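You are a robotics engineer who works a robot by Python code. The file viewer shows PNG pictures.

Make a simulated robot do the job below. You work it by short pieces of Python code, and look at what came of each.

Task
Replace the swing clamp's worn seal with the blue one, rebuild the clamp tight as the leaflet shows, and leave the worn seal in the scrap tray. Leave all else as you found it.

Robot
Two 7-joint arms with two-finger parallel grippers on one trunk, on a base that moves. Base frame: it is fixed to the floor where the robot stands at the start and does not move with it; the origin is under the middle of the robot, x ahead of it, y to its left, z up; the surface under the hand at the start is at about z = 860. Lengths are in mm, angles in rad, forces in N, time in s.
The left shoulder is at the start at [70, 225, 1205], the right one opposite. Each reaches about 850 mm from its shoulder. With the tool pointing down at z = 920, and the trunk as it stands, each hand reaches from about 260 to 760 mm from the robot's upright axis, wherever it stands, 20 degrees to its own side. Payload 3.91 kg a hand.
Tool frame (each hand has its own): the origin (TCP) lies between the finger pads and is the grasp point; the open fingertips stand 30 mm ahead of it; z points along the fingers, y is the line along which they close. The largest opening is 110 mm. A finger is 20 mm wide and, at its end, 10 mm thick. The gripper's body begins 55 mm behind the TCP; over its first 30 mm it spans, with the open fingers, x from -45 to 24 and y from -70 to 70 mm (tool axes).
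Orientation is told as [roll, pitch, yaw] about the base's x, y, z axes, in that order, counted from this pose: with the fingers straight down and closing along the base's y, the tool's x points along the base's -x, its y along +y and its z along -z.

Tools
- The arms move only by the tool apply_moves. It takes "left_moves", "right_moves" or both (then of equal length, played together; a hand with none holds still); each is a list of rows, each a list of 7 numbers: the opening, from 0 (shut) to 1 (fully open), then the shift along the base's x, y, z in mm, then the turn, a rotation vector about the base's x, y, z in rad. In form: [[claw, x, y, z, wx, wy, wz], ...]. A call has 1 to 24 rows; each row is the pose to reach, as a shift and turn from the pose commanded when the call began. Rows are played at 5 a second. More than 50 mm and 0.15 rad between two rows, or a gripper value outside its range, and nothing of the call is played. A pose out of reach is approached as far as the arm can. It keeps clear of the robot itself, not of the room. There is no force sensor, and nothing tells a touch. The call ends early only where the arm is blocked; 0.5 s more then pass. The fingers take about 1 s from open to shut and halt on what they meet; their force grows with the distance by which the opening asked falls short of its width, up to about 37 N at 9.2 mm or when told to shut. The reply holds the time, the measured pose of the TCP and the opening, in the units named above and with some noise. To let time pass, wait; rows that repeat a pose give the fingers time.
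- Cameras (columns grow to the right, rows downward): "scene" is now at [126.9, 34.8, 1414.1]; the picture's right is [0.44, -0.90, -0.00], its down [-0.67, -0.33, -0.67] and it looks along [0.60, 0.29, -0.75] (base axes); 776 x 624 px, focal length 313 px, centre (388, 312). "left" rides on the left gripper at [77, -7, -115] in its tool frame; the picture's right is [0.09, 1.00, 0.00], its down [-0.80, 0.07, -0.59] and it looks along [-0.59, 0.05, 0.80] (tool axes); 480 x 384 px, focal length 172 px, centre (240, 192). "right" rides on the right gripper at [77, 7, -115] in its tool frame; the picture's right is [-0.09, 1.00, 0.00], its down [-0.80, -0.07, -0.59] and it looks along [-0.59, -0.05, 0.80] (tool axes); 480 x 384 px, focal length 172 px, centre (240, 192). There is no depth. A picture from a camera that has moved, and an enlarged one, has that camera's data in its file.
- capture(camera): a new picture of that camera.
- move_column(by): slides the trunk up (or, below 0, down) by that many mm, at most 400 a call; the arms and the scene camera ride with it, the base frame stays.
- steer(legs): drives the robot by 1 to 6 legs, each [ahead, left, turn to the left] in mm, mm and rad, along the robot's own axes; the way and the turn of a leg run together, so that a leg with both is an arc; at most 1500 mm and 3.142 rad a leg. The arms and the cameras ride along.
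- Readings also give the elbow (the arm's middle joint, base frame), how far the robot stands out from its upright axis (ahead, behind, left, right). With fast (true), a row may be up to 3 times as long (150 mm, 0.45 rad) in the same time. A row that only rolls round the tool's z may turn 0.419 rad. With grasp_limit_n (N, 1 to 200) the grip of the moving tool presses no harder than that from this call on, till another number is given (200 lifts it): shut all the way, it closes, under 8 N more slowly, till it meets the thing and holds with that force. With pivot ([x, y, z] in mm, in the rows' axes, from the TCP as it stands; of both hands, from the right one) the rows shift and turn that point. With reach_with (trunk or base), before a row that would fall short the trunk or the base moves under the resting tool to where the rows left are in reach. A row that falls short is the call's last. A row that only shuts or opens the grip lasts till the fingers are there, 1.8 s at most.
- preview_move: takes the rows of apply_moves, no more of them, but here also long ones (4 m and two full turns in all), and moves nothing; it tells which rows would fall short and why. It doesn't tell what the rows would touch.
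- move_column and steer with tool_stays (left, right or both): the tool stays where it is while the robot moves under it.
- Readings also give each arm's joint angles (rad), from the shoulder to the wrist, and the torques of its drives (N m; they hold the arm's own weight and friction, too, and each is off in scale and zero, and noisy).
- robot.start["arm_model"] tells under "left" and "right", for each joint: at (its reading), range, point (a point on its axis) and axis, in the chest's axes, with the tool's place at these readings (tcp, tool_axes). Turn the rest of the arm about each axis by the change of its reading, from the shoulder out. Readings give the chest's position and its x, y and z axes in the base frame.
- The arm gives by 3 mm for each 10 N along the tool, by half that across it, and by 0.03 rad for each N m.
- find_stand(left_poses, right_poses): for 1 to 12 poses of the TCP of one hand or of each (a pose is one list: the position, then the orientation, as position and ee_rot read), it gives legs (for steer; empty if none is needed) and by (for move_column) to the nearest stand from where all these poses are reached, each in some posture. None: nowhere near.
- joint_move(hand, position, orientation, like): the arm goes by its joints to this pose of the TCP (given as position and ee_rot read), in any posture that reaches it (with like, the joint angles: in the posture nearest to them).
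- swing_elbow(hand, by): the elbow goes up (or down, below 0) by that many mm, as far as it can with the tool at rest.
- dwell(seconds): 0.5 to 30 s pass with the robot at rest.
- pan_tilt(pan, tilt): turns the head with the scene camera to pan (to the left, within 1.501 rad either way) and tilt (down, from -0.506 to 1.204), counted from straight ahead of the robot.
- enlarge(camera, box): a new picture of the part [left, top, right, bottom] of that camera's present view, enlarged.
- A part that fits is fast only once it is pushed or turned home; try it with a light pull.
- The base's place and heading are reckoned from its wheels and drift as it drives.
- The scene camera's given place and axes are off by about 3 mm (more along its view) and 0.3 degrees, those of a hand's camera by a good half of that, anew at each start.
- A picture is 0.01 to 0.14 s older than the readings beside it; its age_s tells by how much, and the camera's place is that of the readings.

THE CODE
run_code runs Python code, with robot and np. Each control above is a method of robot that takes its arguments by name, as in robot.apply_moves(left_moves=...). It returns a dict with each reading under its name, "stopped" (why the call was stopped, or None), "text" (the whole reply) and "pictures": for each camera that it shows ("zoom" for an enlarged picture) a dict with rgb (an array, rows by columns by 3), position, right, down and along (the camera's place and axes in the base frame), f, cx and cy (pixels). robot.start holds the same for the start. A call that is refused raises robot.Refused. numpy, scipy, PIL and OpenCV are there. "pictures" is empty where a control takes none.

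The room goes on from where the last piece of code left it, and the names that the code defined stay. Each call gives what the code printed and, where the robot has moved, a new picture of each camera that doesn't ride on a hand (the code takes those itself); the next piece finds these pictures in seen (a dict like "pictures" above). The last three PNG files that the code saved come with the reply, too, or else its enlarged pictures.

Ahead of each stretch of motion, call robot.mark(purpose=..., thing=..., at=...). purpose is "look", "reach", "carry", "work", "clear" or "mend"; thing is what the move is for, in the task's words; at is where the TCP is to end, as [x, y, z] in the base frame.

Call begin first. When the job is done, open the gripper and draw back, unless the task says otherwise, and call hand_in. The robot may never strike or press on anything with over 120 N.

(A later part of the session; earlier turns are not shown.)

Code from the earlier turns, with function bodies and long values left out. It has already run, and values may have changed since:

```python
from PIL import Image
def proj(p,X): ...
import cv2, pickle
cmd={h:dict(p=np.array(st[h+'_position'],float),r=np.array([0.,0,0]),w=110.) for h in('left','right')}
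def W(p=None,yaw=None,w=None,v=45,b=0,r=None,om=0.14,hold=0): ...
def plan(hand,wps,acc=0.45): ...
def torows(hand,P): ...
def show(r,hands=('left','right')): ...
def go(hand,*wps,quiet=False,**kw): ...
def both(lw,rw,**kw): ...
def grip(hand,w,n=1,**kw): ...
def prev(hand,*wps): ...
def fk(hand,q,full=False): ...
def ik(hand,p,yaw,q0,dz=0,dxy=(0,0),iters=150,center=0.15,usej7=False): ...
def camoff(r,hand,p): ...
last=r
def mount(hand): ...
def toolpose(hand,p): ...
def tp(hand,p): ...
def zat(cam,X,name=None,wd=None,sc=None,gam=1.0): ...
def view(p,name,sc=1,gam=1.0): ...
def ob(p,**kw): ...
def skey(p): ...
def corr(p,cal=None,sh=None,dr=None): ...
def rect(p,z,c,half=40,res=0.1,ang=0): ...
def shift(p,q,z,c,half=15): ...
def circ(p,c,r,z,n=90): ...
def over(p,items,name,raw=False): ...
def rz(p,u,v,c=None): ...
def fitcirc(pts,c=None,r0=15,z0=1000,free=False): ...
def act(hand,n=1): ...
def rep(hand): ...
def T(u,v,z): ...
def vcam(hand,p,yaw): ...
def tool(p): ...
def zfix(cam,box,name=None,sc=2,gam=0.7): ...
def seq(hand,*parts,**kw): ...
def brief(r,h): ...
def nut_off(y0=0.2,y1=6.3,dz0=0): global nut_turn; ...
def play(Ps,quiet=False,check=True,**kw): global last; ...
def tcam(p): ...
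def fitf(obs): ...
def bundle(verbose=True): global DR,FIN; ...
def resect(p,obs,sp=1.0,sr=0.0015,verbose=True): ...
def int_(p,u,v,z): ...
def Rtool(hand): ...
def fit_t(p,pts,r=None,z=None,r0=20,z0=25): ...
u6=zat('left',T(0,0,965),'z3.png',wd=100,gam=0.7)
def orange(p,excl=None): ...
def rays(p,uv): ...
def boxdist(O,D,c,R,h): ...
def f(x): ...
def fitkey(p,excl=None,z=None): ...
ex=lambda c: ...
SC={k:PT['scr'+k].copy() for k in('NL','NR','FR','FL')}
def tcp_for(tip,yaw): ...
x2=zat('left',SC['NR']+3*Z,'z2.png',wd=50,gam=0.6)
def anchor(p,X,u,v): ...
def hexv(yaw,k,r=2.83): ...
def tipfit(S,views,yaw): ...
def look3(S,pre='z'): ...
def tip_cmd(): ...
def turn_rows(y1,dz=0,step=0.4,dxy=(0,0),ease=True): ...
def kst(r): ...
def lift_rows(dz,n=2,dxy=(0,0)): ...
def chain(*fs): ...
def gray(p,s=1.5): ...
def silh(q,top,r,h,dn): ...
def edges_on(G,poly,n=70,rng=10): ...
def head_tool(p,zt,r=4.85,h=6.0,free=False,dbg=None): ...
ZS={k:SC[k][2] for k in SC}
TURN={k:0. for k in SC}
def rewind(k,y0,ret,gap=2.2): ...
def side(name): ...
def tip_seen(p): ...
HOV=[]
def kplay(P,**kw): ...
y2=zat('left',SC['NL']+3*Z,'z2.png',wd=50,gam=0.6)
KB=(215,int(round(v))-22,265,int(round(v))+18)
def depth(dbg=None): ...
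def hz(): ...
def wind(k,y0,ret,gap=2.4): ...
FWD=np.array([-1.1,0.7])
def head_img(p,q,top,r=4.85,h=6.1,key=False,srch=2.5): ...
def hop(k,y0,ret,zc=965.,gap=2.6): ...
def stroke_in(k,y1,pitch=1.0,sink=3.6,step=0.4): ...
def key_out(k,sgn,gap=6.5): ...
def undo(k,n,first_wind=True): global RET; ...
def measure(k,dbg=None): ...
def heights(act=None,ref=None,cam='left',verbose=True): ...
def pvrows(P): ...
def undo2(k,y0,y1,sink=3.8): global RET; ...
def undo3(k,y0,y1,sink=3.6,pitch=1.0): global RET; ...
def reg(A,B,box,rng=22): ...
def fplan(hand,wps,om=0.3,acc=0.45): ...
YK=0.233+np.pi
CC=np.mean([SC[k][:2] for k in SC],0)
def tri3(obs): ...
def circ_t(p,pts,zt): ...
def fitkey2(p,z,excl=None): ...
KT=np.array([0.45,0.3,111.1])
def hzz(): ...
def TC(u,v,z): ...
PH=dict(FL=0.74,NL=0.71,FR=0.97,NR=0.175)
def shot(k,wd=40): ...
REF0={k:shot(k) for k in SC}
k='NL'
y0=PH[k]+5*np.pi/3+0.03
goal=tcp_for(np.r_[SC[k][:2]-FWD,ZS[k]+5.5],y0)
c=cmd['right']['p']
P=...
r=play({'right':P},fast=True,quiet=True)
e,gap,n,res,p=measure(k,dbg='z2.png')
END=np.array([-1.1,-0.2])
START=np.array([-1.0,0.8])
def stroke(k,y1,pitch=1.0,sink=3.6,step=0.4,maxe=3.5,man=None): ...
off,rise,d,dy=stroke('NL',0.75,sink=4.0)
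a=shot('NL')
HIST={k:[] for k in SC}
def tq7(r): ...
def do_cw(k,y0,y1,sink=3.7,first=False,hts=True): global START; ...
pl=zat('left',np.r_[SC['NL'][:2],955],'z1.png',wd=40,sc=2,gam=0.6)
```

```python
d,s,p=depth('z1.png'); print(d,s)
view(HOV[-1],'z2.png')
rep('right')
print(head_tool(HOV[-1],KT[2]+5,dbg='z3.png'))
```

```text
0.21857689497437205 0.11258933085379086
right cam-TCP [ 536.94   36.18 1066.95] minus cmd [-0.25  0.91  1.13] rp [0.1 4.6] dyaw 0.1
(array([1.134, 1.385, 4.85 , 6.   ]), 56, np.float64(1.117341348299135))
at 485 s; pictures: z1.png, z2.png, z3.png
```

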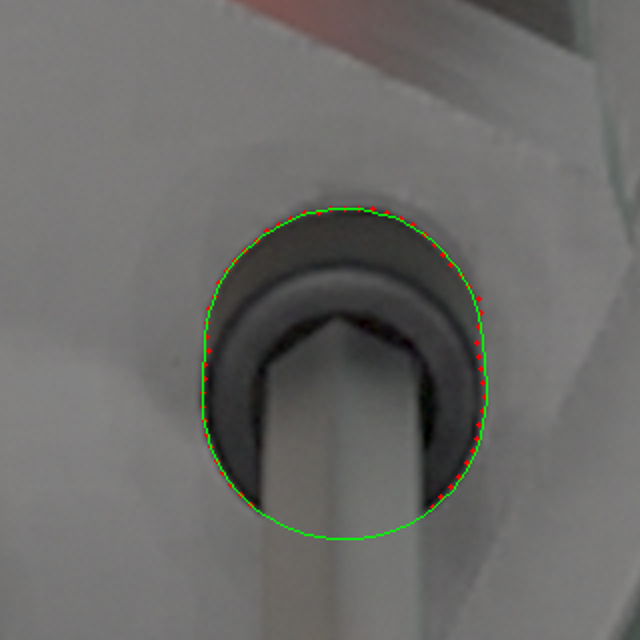

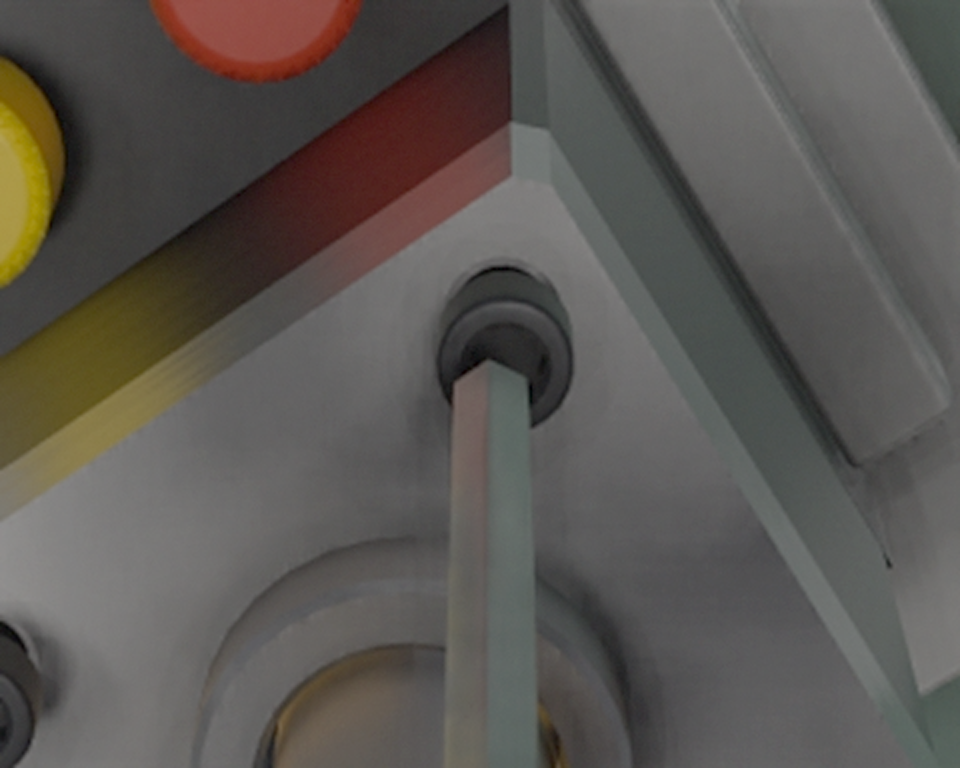

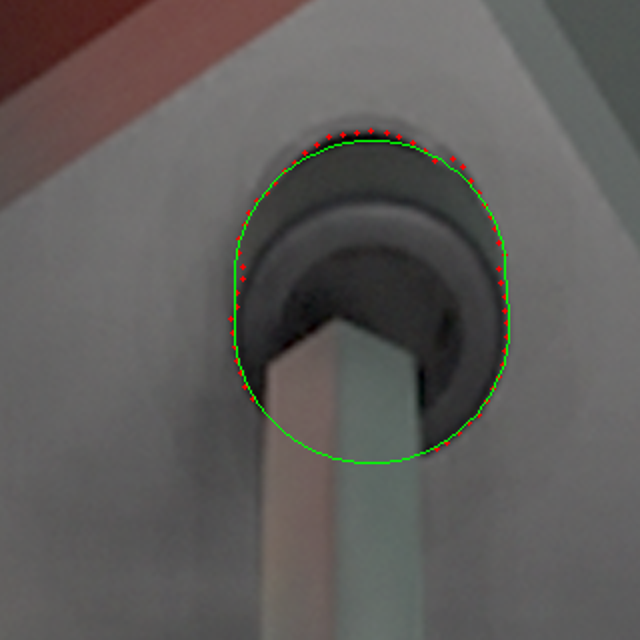

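```python
q=corr(pl,sh=np.zeros(6))
d0=(np.array([500,100])+[566,126])/2-(proj(q,TC(-32,30,949.3))+proj(q,TC(-30,32,949.3)))/2
print(proj(q,TC(-32,30,949.3))+d0,proj(q,TC(-30,32,949.3))+d0)
im=pl['rgb'].copy()
d,up,e,n=head_img(pl,q,np.r_[SC['NL'][:2],958.4],key=True,srch=3.5); d=d*q['f']-d0; up=up*q['f']; print('head top',958.4+d@up/(up@up),'lat',np.cross(d,up)/(up@up),up)
for r_,z,c in ((3.3,949.3,(255,0,0)),(4.0,949.3,(0,255,0)),(4.9,949.3,(0,0,255))):
    a_=np.linspace(0,2*np.pi,60); cv2.polylines(im,[(proj(q,np.c_[SC['NL'][0]+r_*np.cos(a_),SC['NL'][1]+r_*np.sin(a_),0*a_+z])+d0).round().astype(np.int32)],True,c,1)
Image.fromarray(im[60:500,230:730]).resize((1000,880)).save('z1.png')
```

```text
[497.267  98.532] [568.733 127.468]
head top 957.461651734389 lat 0.6243124998551075 [-18.585  11.335]
at 485 s; pictures: z1.png
```

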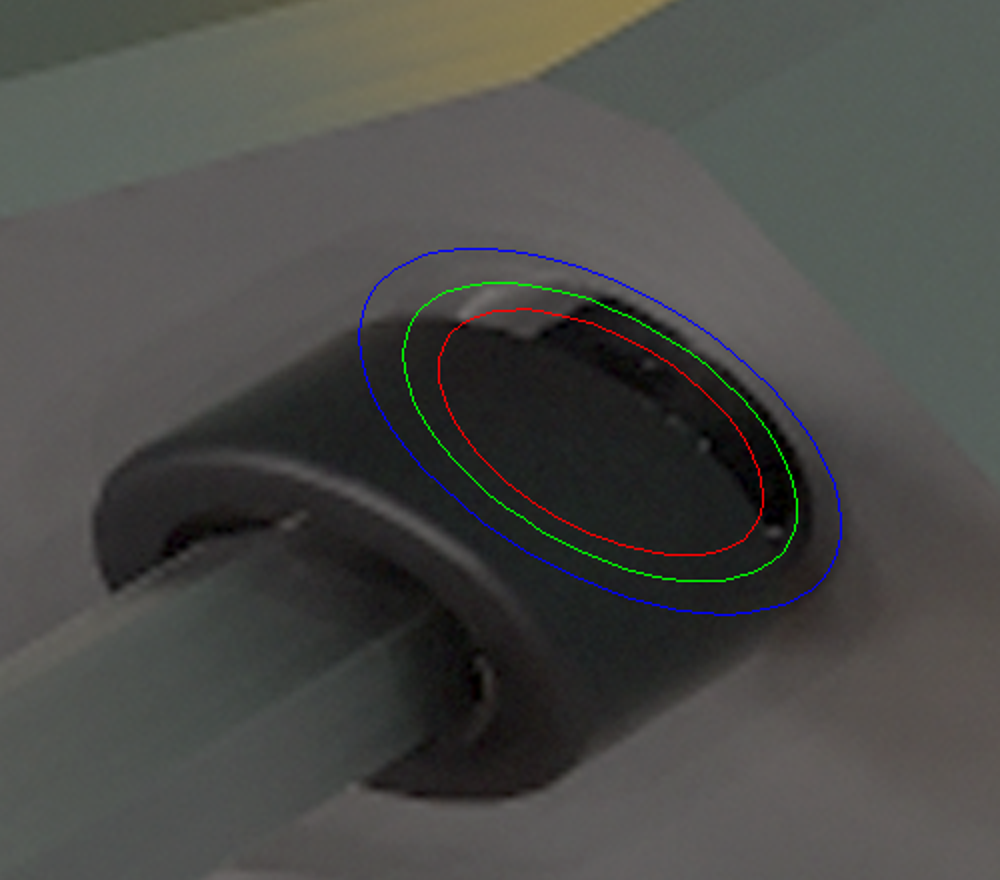

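```python
for k_ in ZS: ZS[k_]-=0.2
for i in range(3):
    dn,d,dy=do_cw('NL',6.036,0.75)
    if dn<0.5 or abs(dy)>0.02: print('look'); break
print(ZS,hzz())
pl=zat('left',np.r_[SC['NL'][:2],955],'z1.png',wd=40,sc=2,gam=0.6)
```

```text
NL hover: correction [0.6 0.2] gap 5.3 fit 56 0.81 actual-cmd [-1.3  0. ]
t 493.8 yaw 0.75 d [ 0.4 -0.5  0. ] rp [0.002, 0.001] dyaw 0.003 w 71.3 tq [15.46, 2.81, 6.92, -4.39, 0.11, -0.17, -0.16] j7 2.367
   depth 2.6 side 0.06
   NL: up 2.39 (lat -0.06 fit 0.5/69)   NR: up 4.47 (lat 0.11 fit 0.5/92)   FR: up 4.83 (lat -0.10 fit 0.5/68)   FL: up 4.83 (lat -0.10 fit 0.4/93)
NL hover: correction [-0.5  0.1] gap 4.9 fit 56 0.41 actual-cmd [-0.5  0. ]
t 502.6 yaw 0.75 d [-0.7  1.  -0.9] rp [0.001, 0.004] dyaw 0.001 w 71.3 tq [15.44, 2.58, 6.94, -4.07, 0.18, -0.27, -0.17] j7 2.365
   depth 2.5 side 0.06
   NL: up 1.58 (lat -0.07 fit 0.5/69)   NR: up 4.49 (lat 0.09 fit 0.5/92)   FR: up 4.83 (lat -0.10 fit 0.5/68)   FL: up 4.80 (lat -0.06 fit 0.4/93)
NL hover: correction [-0.3  0.1] gap 4.9 fit 57 0.43 actual-cmd [-0.5 -0.1]
t 511.2 yaw 0.75 d [-1.8  2.1 -1.3] rp [-0.003, 0.0] dyaw -0.003 w 71.3 tq [14.54, 2.49, 6.6, -3.24, 0.03, 0.07, -0.19] j7 2.363
   depth 2.5 side 0.06
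   NL: up 0.86 (lat -0.05 fit 0.5/96)   NR: up 4.48 (lat 0.10 fit 0.5/92)   FR: up 4.83 (lat -0.11 fit 0.4/67)   FL: up 4.82 (lat -0.08 fit 0.5/93)
look
{'NL': np.float64(955.6902370972717), 'NR': np.float64(959.9866263755257), 'FR': np.float64(959.8580553083646), 'FL': np.float64(959.8974391336984)} 2.89
at 511 s; pictures: scene, z1.png
```

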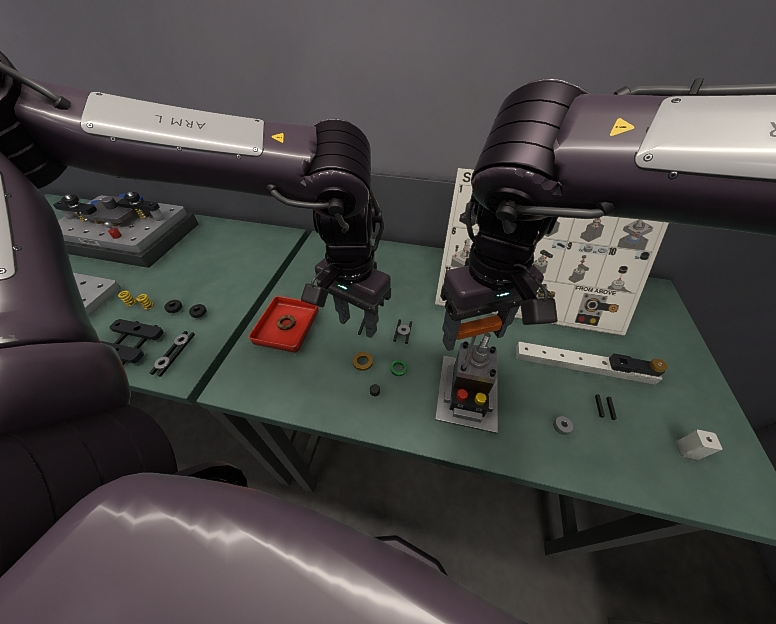

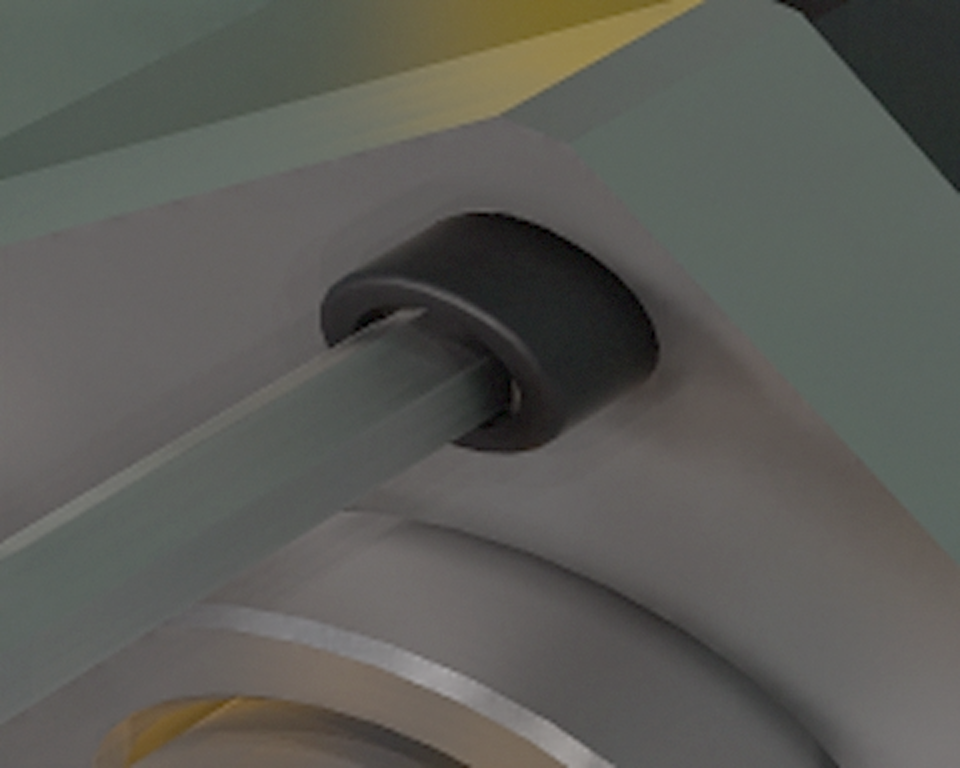

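```python
import os,glob
print(os.getcwd()); f=sorted(glob.glob('*.png')); print(len(f),f[:5],f[-8:])
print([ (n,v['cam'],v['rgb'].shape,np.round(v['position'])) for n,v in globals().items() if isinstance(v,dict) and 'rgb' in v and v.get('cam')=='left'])
```

```text
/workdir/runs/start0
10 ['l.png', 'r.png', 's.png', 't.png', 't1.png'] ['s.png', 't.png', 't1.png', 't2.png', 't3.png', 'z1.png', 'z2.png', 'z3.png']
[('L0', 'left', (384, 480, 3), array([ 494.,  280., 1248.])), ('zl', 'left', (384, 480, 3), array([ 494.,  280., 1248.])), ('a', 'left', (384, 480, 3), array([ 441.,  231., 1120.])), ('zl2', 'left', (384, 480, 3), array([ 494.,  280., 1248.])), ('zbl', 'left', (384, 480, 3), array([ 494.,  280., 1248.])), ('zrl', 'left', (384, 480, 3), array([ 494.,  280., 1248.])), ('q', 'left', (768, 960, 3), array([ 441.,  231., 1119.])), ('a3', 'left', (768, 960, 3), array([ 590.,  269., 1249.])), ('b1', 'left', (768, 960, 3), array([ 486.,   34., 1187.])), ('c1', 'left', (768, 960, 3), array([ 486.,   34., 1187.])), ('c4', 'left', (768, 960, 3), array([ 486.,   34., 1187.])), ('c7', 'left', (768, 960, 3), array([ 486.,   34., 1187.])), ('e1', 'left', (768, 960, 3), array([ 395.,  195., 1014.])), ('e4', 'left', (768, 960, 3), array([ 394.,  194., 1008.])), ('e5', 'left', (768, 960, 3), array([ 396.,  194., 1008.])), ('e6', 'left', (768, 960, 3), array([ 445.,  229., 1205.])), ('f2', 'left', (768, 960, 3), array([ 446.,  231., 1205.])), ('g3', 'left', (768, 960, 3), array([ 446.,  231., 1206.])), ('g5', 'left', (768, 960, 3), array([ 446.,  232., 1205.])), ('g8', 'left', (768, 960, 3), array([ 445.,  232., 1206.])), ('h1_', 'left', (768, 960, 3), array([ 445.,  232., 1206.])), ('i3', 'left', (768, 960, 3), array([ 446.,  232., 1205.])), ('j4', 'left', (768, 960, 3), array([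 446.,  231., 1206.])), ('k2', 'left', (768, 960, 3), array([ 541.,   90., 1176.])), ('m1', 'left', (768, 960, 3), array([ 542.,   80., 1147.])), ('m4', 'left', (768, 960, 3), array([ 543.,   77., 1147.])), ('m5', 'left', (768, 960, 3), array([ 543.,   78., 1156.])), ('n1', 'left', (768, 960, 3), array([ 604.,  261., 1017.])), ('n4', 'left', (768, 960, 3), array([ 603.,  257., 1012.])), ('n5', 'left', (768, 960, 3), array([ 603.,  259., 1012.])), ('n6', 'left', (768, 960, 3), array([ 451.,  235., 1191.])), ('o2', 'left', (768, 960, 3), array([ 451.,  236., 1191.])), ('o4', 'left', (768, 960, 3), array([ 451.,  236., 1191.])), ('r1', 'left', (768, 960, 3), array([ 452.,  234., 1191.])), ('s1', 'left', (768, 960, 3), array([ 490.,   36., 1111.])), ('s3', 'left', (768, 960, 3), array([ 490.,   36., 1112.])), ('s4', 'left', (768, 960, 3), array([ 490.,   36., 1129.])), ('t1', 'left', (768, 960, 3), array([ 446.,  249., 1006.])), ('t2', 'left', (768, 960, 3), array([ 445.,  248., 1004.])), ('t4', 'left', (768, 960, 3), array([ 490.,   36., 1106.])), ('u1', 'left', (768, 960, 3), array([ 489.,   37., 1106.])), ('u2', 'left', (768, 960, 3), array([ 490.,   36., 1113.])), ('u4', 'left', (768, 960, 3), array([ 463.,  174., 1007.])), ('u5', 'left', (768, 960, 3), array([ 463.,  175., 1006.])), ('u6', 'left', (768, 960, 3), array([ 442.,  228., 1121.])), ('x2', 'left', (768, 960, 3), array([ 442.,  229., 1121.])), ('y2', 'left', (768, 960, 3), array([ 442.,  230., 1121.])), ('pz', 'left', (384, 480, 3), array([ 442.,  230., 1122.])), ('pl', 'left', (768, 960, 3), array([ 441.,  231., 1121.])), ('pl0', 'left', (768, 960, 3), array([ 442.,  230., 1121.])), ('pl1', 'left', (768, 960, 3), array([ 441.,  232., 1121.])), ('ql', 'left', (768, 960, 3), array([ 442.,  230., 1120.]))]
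at 511 s; pictures: none, as the robot has not moved
```

```python
print(u6['f'],x2['f'],y2['f'])
Image.fromarray(u6['rgb']).save('z1.png'); Image.fromarray(x2['rgb']).save('z2.png')
now=zat('left',np.r_[CC,950],'z3.png',wd=480*2*171.7/u6['f'],sc=2,gam=0.6)
```

```text
1648.0 3296.0 3296.0
at 511 s; pictures: z1.png, z2.png, z3.png
```

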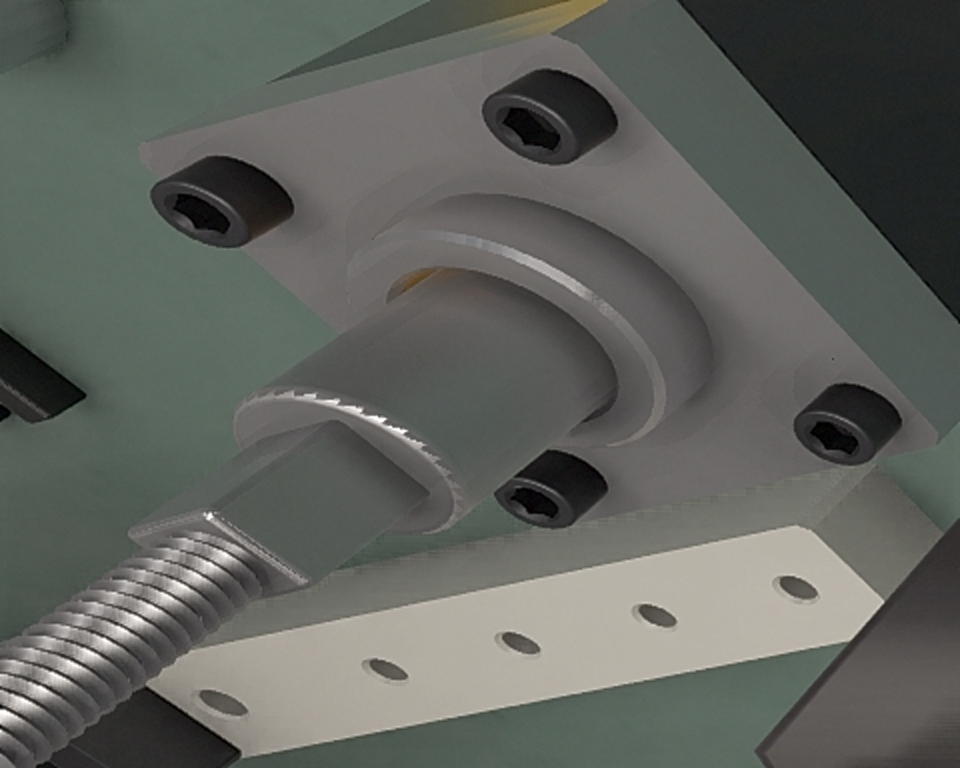

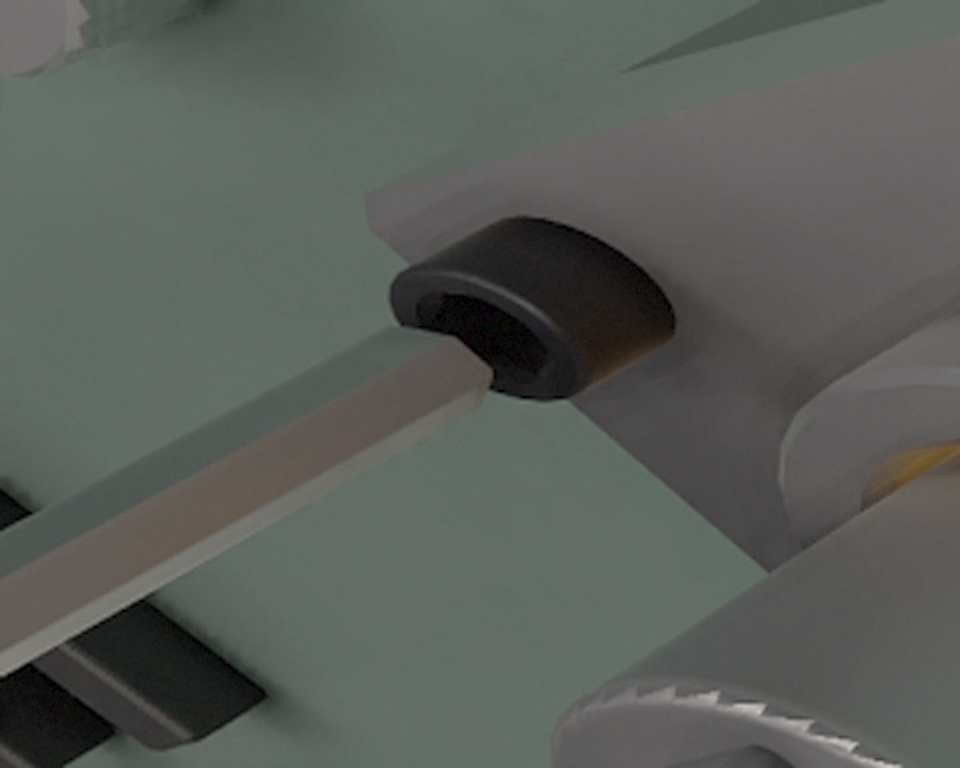

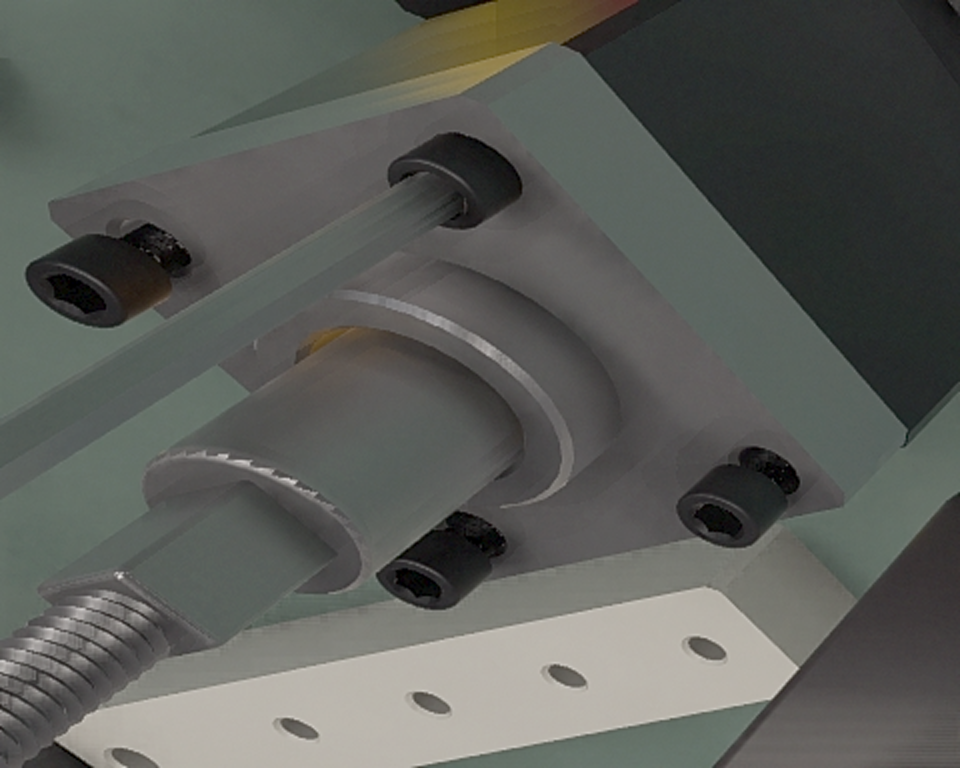

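```python
k='NL'; ZS[k]=SC[k][2]+0.45
key_out(k,-1); wind(k,6.036,START,gap=5.5)
off,rise,d,dy=stroke(k,4.9,sink=3.7,step=0.3); ZS[k]+=rise
def nudge(k,dy,dz=None):
    y=cmd['right']['r'][2]; dz=dy/2/np.pi if dz is None else dz
    r=kplay(turn_rows(y+dy,dz=dz)); ZS[k]+=dz
    lag=(r['right_ee_rot'][2]-(y+dy)+np.pi)%(2*np.pi)-np.pi
    print(f"  yaw {y+dy:.2f} tq7 {tq7(r):.2f} lag {lag:.3f} w {r['right_gripper_width']} t {r['t']}"); return tq7(r),lag
base=tq7(last)
if d>1.8 and abs(base+0.2)<0.15:
    for i in range(16):
        t7,lag=nudge(k,-0.2)
        if abs(t7+0.2)>0.15 or lag>0.012: break
d,s,p=depth('z1.png'); print(d,hzz())
now=zat('left',np.r_[CC,950],'z2.png',wd=100,sc=2,gam=0.6)
```

```text
NL hover: correction [0.2 0.5] gap 4.7 fit 57 0.45 actual-cmd [-0.8 -0.5]
t 517.7 yaw 4.9 d [-0.1  0.   3.2] rp [0.001, -0.004] dyaw 0.004 w 71.3 tq [10.28, 3.05, 3.96, -3.58, 0.21, -0.39, -0.16] j7 -1.59
   depth 2.6 side -0.9
  yaw 4.70 tq7 -0.15 lag 0.005 w 71.3 t 518.3
  yaw 4.50 tq7 -0.19 lag 0.003 w 71.3 t 518.9
  yaw 4.30 tq7 -0.22 lag -0.001 w 71.3 t 519.5
  yaw 4.10 tq7 -0.20 lag 0.002 w 71.3 t 520.1
  yaw 3.90 tq7 -0.29 lag 0.001 w 71.3 t 520.9
  yaw 3.70 tq7 -0.19 lag 0.008 w 71.3 t 521.5
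  yaw 3.50 tq7 -0.24 lag 0.005 w 71.3 t 522.1
  yaw 3.30 tq7 -0.18 lag 0.004 w 71.3 t 522.7
  yaw 3.10 tq7 -0.21 lag 0.007 w 71.3 t 523.2
  yaw 2.90 tq7 -0.22 lag 0.005 w 71.3 t 523.8
  yaw 2.70 tq7 -0.21 lag 0.000 w 71.3 t 524.5
  yaw 2.50 tq7 -0.20 lag 0.004 w 71.3 t 525.2
  yaw 2.30 tq7 -0.15 lag 0.006 w 71.3 t 525.7
  yaw 2.10 tq7 -0.18 lag 0.007 w 71.3 t 526.2
  yaw 1.90 tq7 -0.22 lag 0.008 w 71.3 t 526.7
  yaw 1.70 tq7 -0.18 lag 0.006 w 71.3 t 527.2
-4.46463551161589 2.51
at 527 s; pictures: scene, z1.png, z2.png
```

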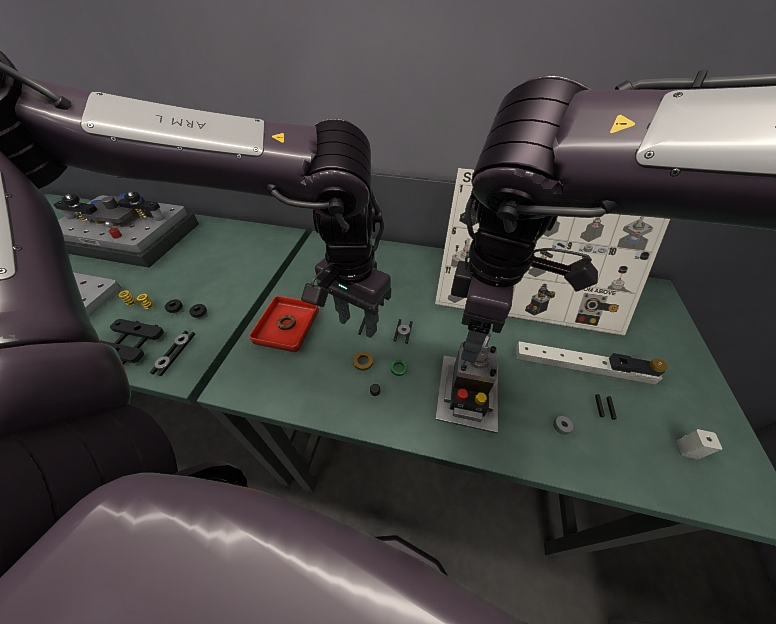

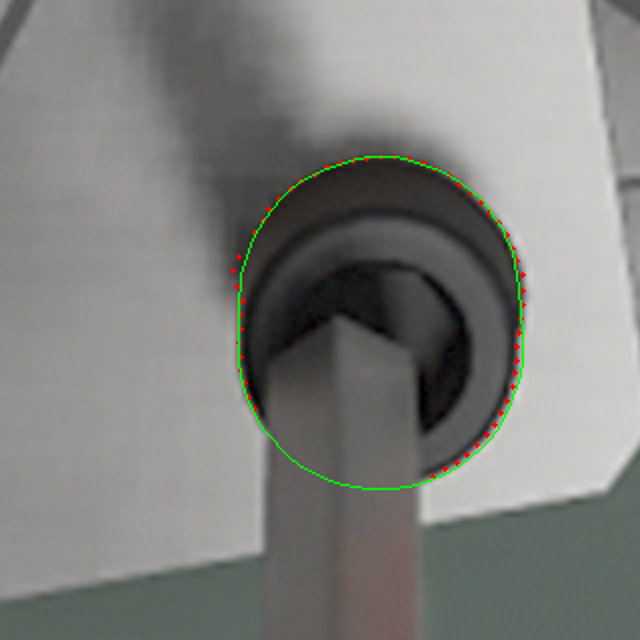

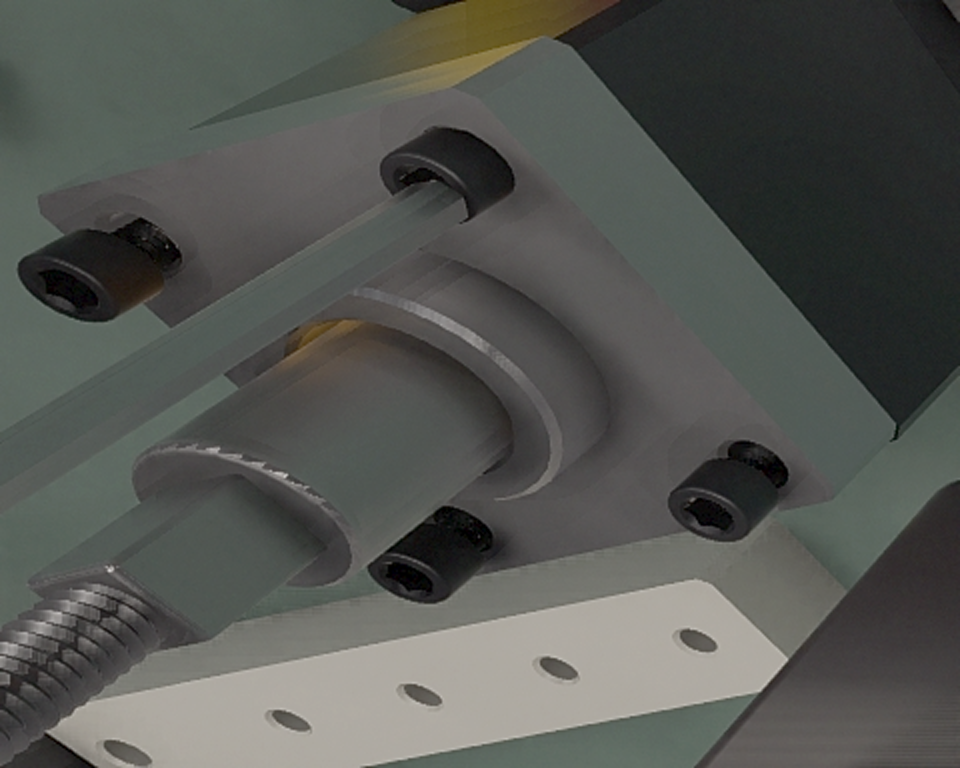

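```python
k='NL'; ZS[k]=SC[k][2]+0.4
robot.mark(purpose='mend',thing='cover screw, with the hex key',at=[float(v) for v in tcp_for(np.r_[SC[k][:2],961.],6.0)])
r=kplay(lift_rows(ZS[k]+6.5-tip_cmd()[2],2))
def hexphase(k,cam='left',dbg=None):
    top=np.r_[SC[k][:2],ZS[k]]; p=zat(cam,top,wd=40 if cam=='left' else 32,sc=2 if cam=='left' else 1.25,gam=0.5); q=corr(p,sh=np.zeros(6))
    q['position']=q['position']; d,up,e,n=head_img(p,q,top,srch=3.5); q=dict(q); q['cx']=q['cx']+d[0]*q['f']; q['cy']=q['cy']+d[1]*q['f']
    im=rect(q,ZS[k],SC[k],half=6,res=0.03); im=np.clip(im.astype(float)*2.2,0,255).astype(np.uint8)
    for a_ in np.arange(0,2*np.pi,np.pi/12): cv2.line(im,(int(200-150*np.sin(a_)),int(200-150*np.cos(a_))),(int(200-165*np.sin(a_)),int(200-165*np.cos(a_))),(255,0,0) if abs(a_)>1e-6 else (0,255,0),1)
    return im
Image.fromarray(np.hstack([hexphase(k,'left'),hexphase(k,'scene')])).save('z1.png')
print(hzz()); p=zfix('right',KB,'z2.png',gam=0.6); print(tip_seen(p))
now=zat('left',np.r_[CC,950],'z3.png',wd=100,sc=2,gam=0.6)
```

```text
2.56
(array([0.063, 0.075]), np.float32(21.57711))
at 528 s; pictures: scene, z1.png, z2.png, z3.png
```

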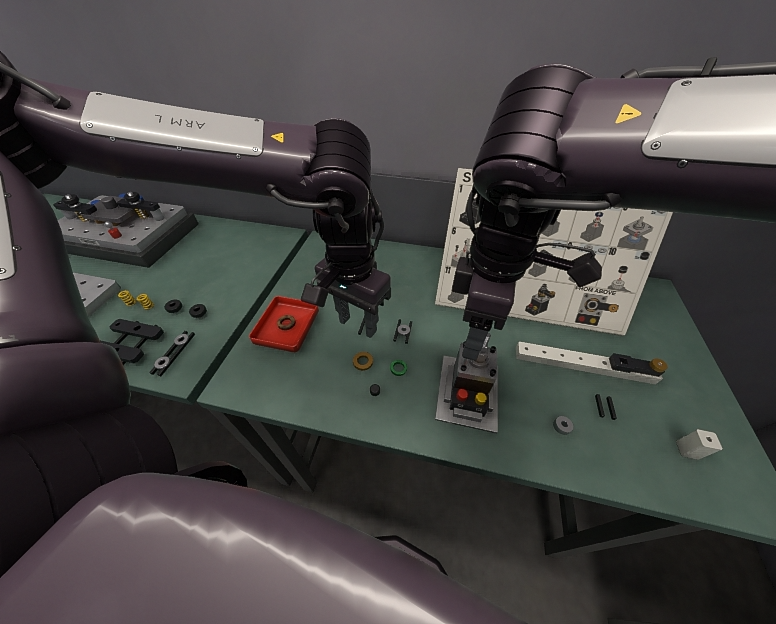

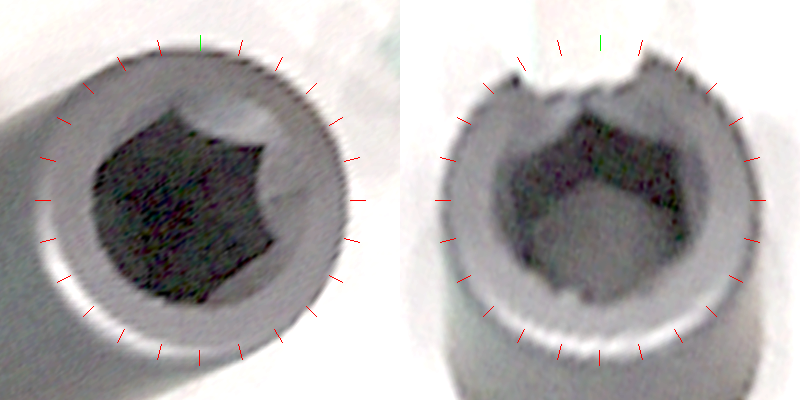

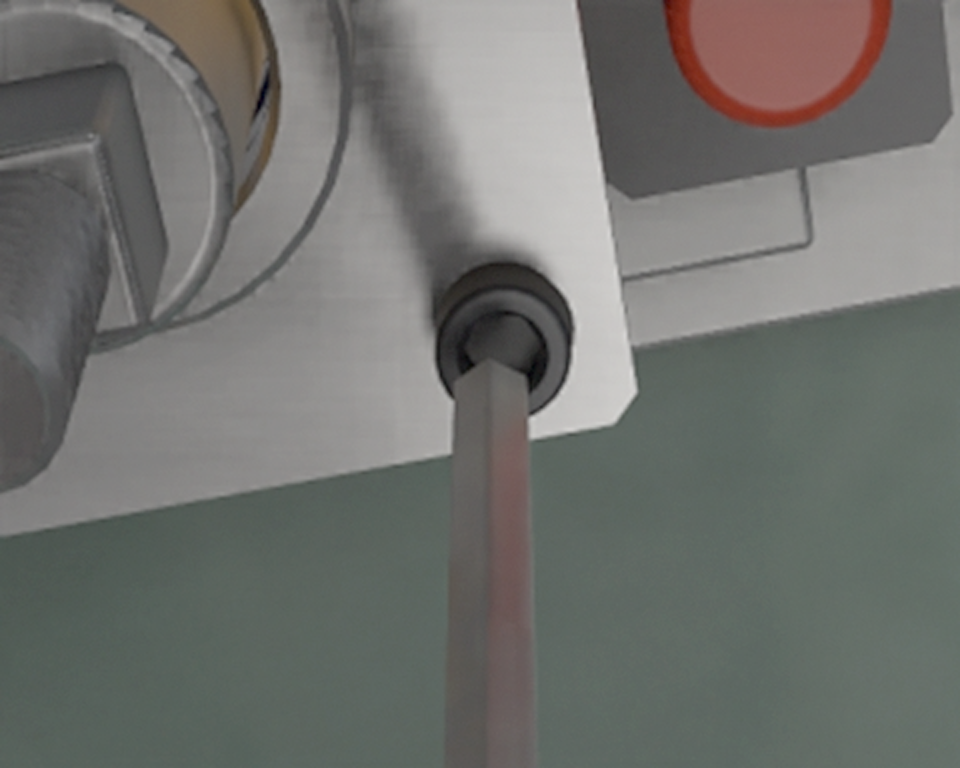

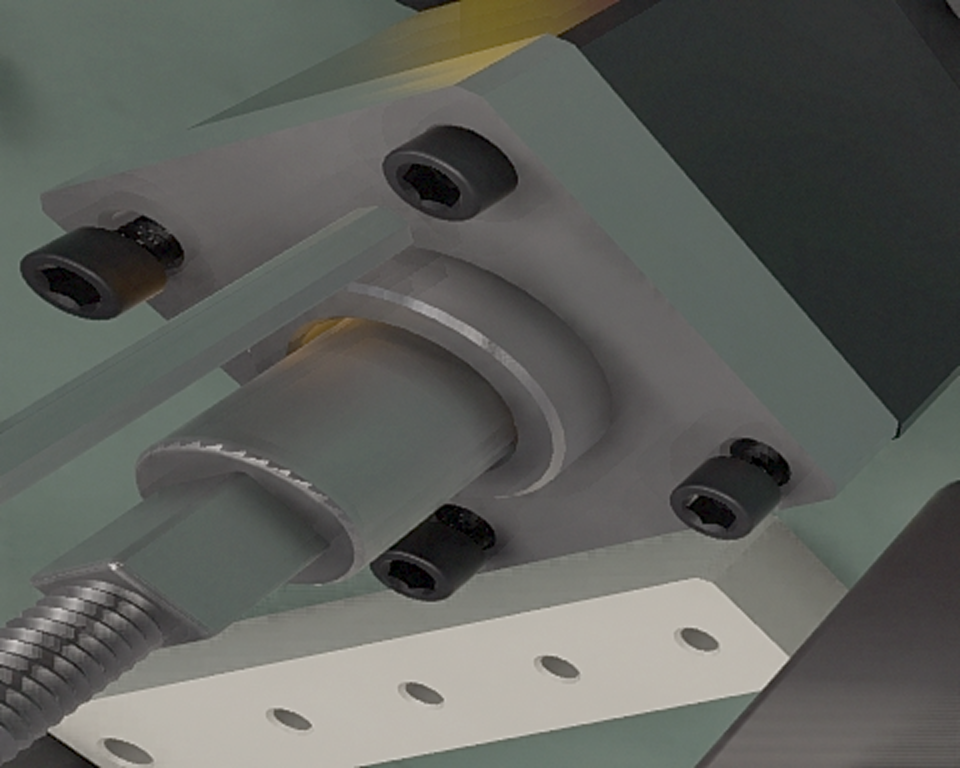

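```python
KT=np.array([0.5,0.36,111.35]); KREF=np.array([0.45,0.36])
def zoff():
    P_,_=act('right'); return (P_[2]+last['right_position'][2])/2-cmd['right']['p'][2]
def enter(k,sink=3.7,dbg=None):
    e,gap,n,res,p=measure(k)
    if n<25 or res>1.4 or np.linalg.norm(e)>3.5: view(p,'z1.png'); print(e,gap,n,res); raise RuntimeError('check fit')
    off=(SC[k]-e-tip_cmd())[:2]
    kplay(lift_rows(-max(gap-1.5,0.5),1,e[:2]))
    e2,gap2,n,res,p=measure(k,dbg=dbg)
    print(k,'hover',e[:2].round(2),round(gap,1),'| near',e2[:2].round(2),round(gap2,1),'fit',n,round(res,2),end=' ')
    if np.linalg.norm(e2)>0.6:
        kplay(lift_rows(-0.2,1,e2[:2])); e2,gap2,n,res,p=measure(k,dbg=dbg); print('| again',e2[:2].round(2),round(gap2,1),end=' ')
    P=chain(lambda:lift_rows(-max(gap2-0.7,0.1),1,e2[:2]),lambda:lift_rows(ZS[k]-sink-tip_cmd()[2],2))
    r=kplay(P); d,s,p=depth(); z=zoff(); print('| in: depth',round(d,1),'side',round(s,2),'z',round(z,1))
    return off,d,s,z
wind(k,6.03,START,gap=5.5)
off,d,s,z=enter(k,dbg='z1.png'); d,s,p=depth('z2.png')
```

```text
NL hover [0.81 0.06] 4.6 | near [ 0.09 -0.57] 1.9 fit 56 0.57 | in: depth 1.4 side -0.0 z 1.5
at 532 s; pictures: scene, z1.png, z2.png
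```

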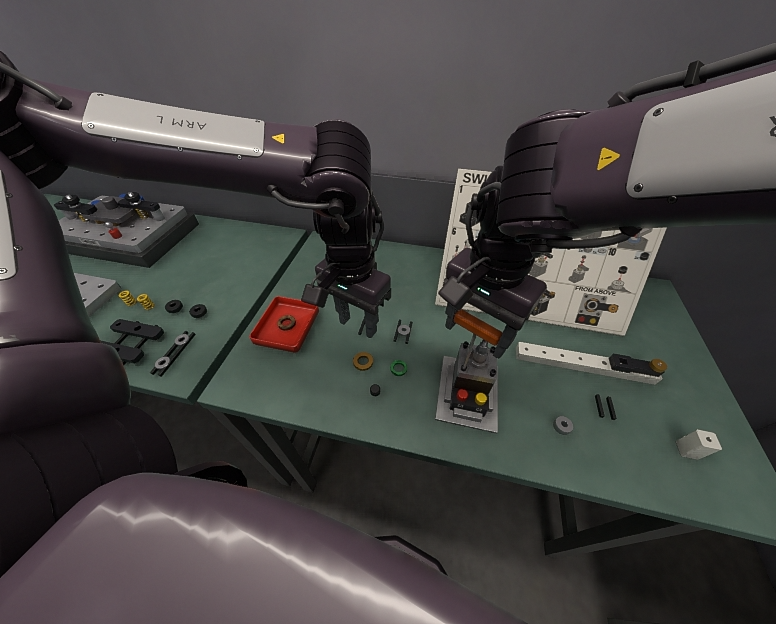

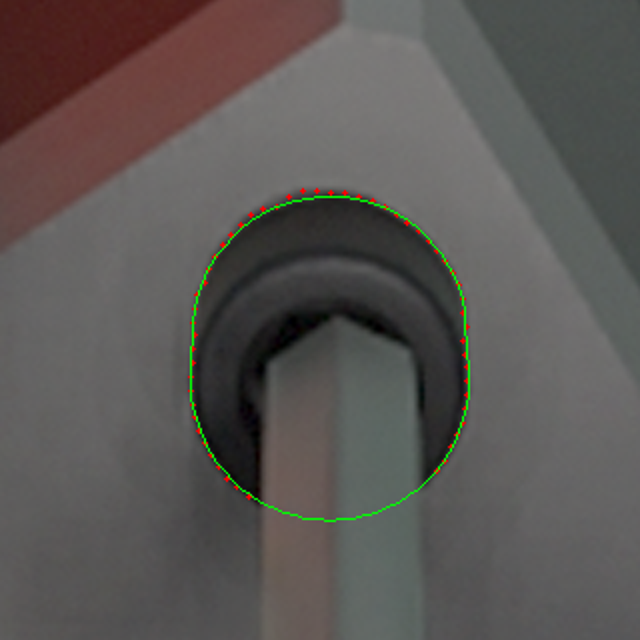

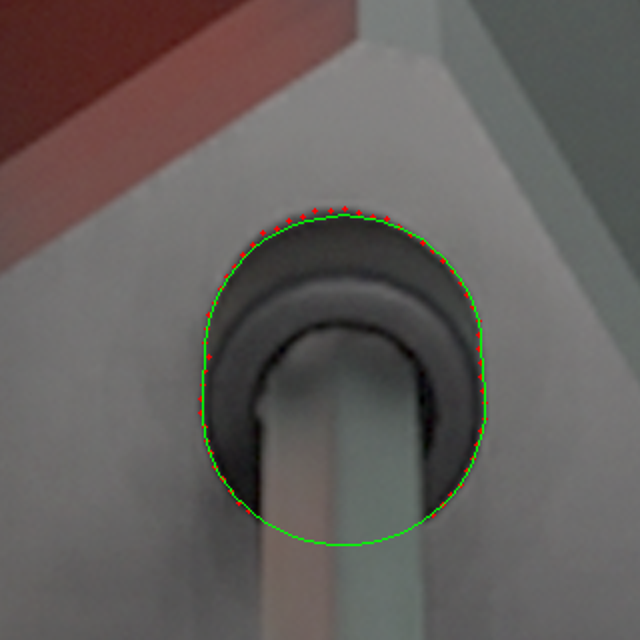

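```python
def nudge(k,dy,dz=None):
    y=cmd['right']['r'][2]; dz=dy/2/np.pi if dz is None else dz
    r=kplay(turn_rows(y+dy,dz=dz)); ZS[k]+=dz
    lag=(r['right_ee_rot'][2]-(y+dy)+np.pi)%(2*np.pi)-np.pi; d,s,p=depth()
    print(f"  yaw {y+dy:.2f} tq7 {tq7(r):.2f} lag {lag:.3f} w {r['right_gripper_width']} depth {d:.1f} side {s:.2f} dz {r['right_position'][2]-cmd['right']['p'][2]:.1f} t {r['t']}"); return tq7(r),lag,d,s
robot.mark(purpose='work',thing='cover screw, with the hex key',at=[float(v) for v in cmd['right']['p']])
for i in range(12):
    t7,lag,d,s=nudge(k,-0.25)
    if abs(t7+0.2)>0.15 or lag>0.013 or abs(s)>0.5: break
d,s,p=depth('z1.png'); print(d,hzz())
now=zat('left',np.r_[CC,950],'z2.png',wd=100,sc=2,gam=0.6)
```

```text
yaw 5.78 tq7 -0.21 lag 0.001 w 71.3 depth 2.6 side -0.03 dz -1.0 t 532.7
  yaw 5.53 tq7 -0.12 lag 0.001 w 71.3 depth 2.7 side -0.04 dz -0.9 t 533.2
  yaw 5.28 tq7 -0.07 lag 0.008 w 71.3 depth 2.6 side -0.06 dz -0.4 t 534.0
  yaw 5.03 tq7 -0.07 lag 0.003 w 71.3 depth 2.6 side -0.06 dz -0.5 t 534.6
  yaw 4.78 tq7 -0.02 lag 0.005 w 71.3 depth 2.7 side -0.05 dz -1.1 t 535.4
2.6586463823621176 2.64
at 535 s; pictures: scene, z1.png, z2.png
```

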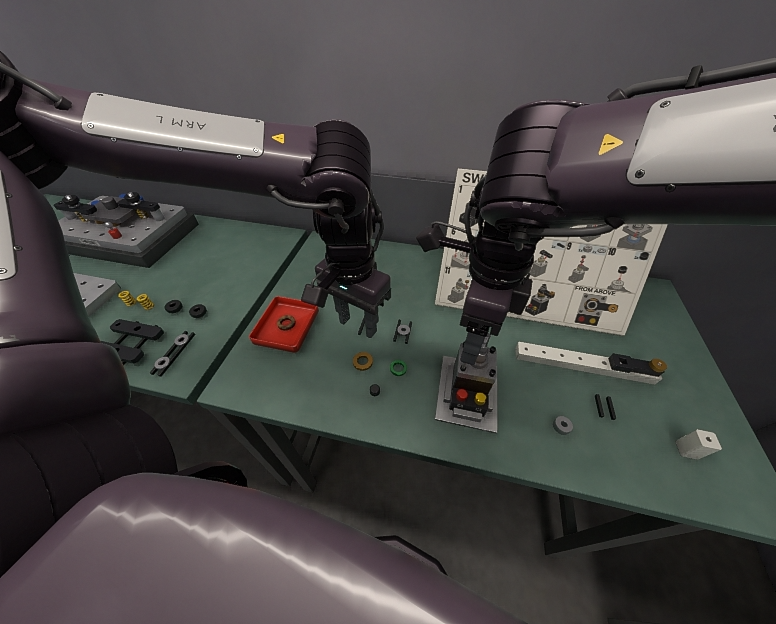

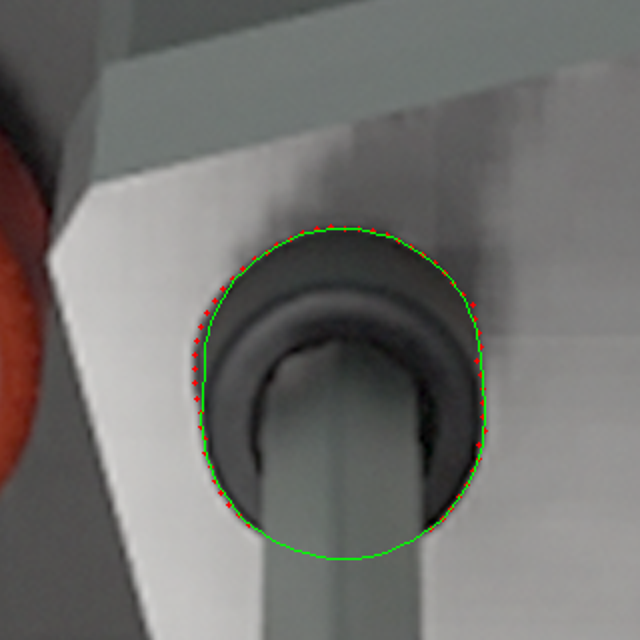

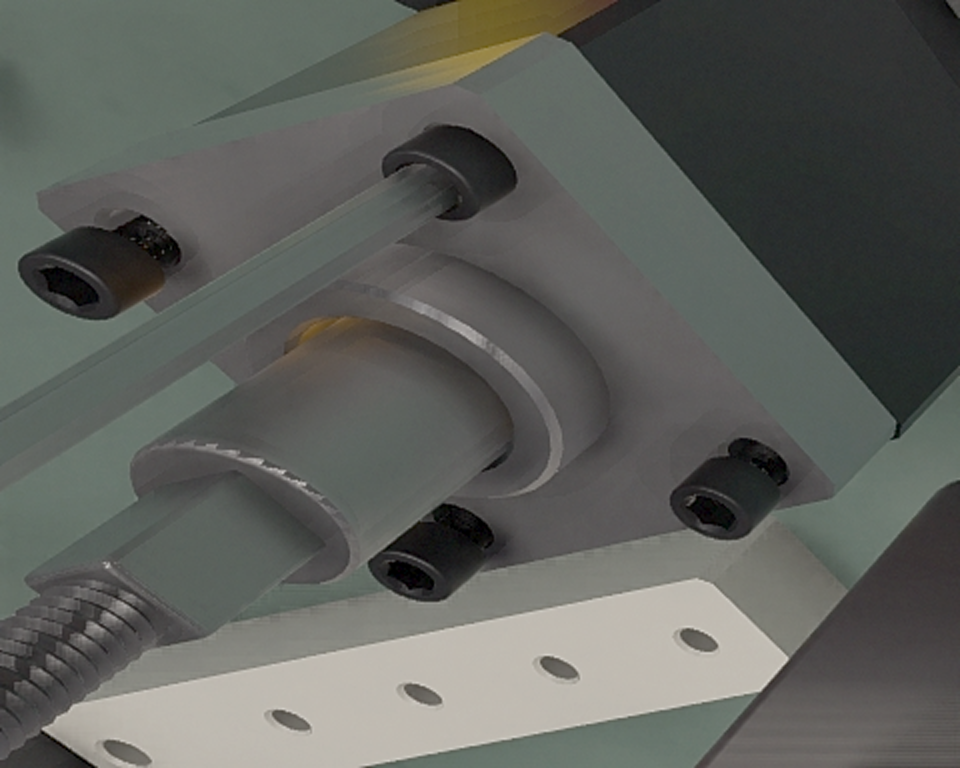

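```python
ZS[k]=SC[k][2]+0.1
for i in range(12):
    t7,lag,d,s=nudge(k,-0.15,dz=0)
    if abs(t7+0.2)>0.55 or lag>0.02 or abs(s)>0.5: break
d,s,p=depth('z1.png'); print(d,hz())
```

```text
yaw 4.63 tq7 0.03 lag 0.007 w 71.3 depth 2.7 side -0.05 dz -1.1 t 535.9
  yaw 4.48 tq7 0.01 lag 0.007 w 71.3 depth 2.7 side -0.05 dz -1.1 t 536.4
  yaw 4.33 tq7 0.07 lag 0.011 w 71.3 depth 2.7 side -0.05 dz -1.1 t 537.0
  yaw 4.18 tq7 0.09 lag 0.014 w 71.3 depth 2.8 side -0.05 dz -0.1 t 537.6
  yaw 4.03 tq7 0.06 lag 0.012 w 71.3 depth 2.8 side -0.04 dz -0.1 t 538.2
  yaw 3.88 tq7 0.12 lag 0.011 w 71.3 depth 2.9 side -0.04 dz 0.4 t 538.7
  yaw 3.73 tq7 0.12 lag 0.014 w 71.3 depth 2.9 side -0.04 dz 0.4 t 539.2
  yaw 3.58 tq7 0.11 lag 0.014 w 71.3 depth 3.0 side -0.03 dz 0.4 t 539.9
  yaw 3.43 tq7 0.19 lag 0.016 w 71.3 depth 3.0 side -0.02 dz 0.4 t 540.5
  yaw 3.28 tq7 0.29 lag 0.017 w 71.3 depth 3.1 side -0.02 dz 0.4 t 541.0
  yaw 3.13 tq7 0.19 lag 0.016 w 71.3 depth 3.1 side -0.01 dz -0.3 t 541.7
  yaw 2.98 tq7 0.31 lag 0.021 w 71.3 depth 3.1 side 0.02 dz -0.3 t 542.3
3.061026871892817 (array([0.35, 2.43, 1.23]), np.float64(0.187))
at 542 s; pictures: scene, z1.png
```

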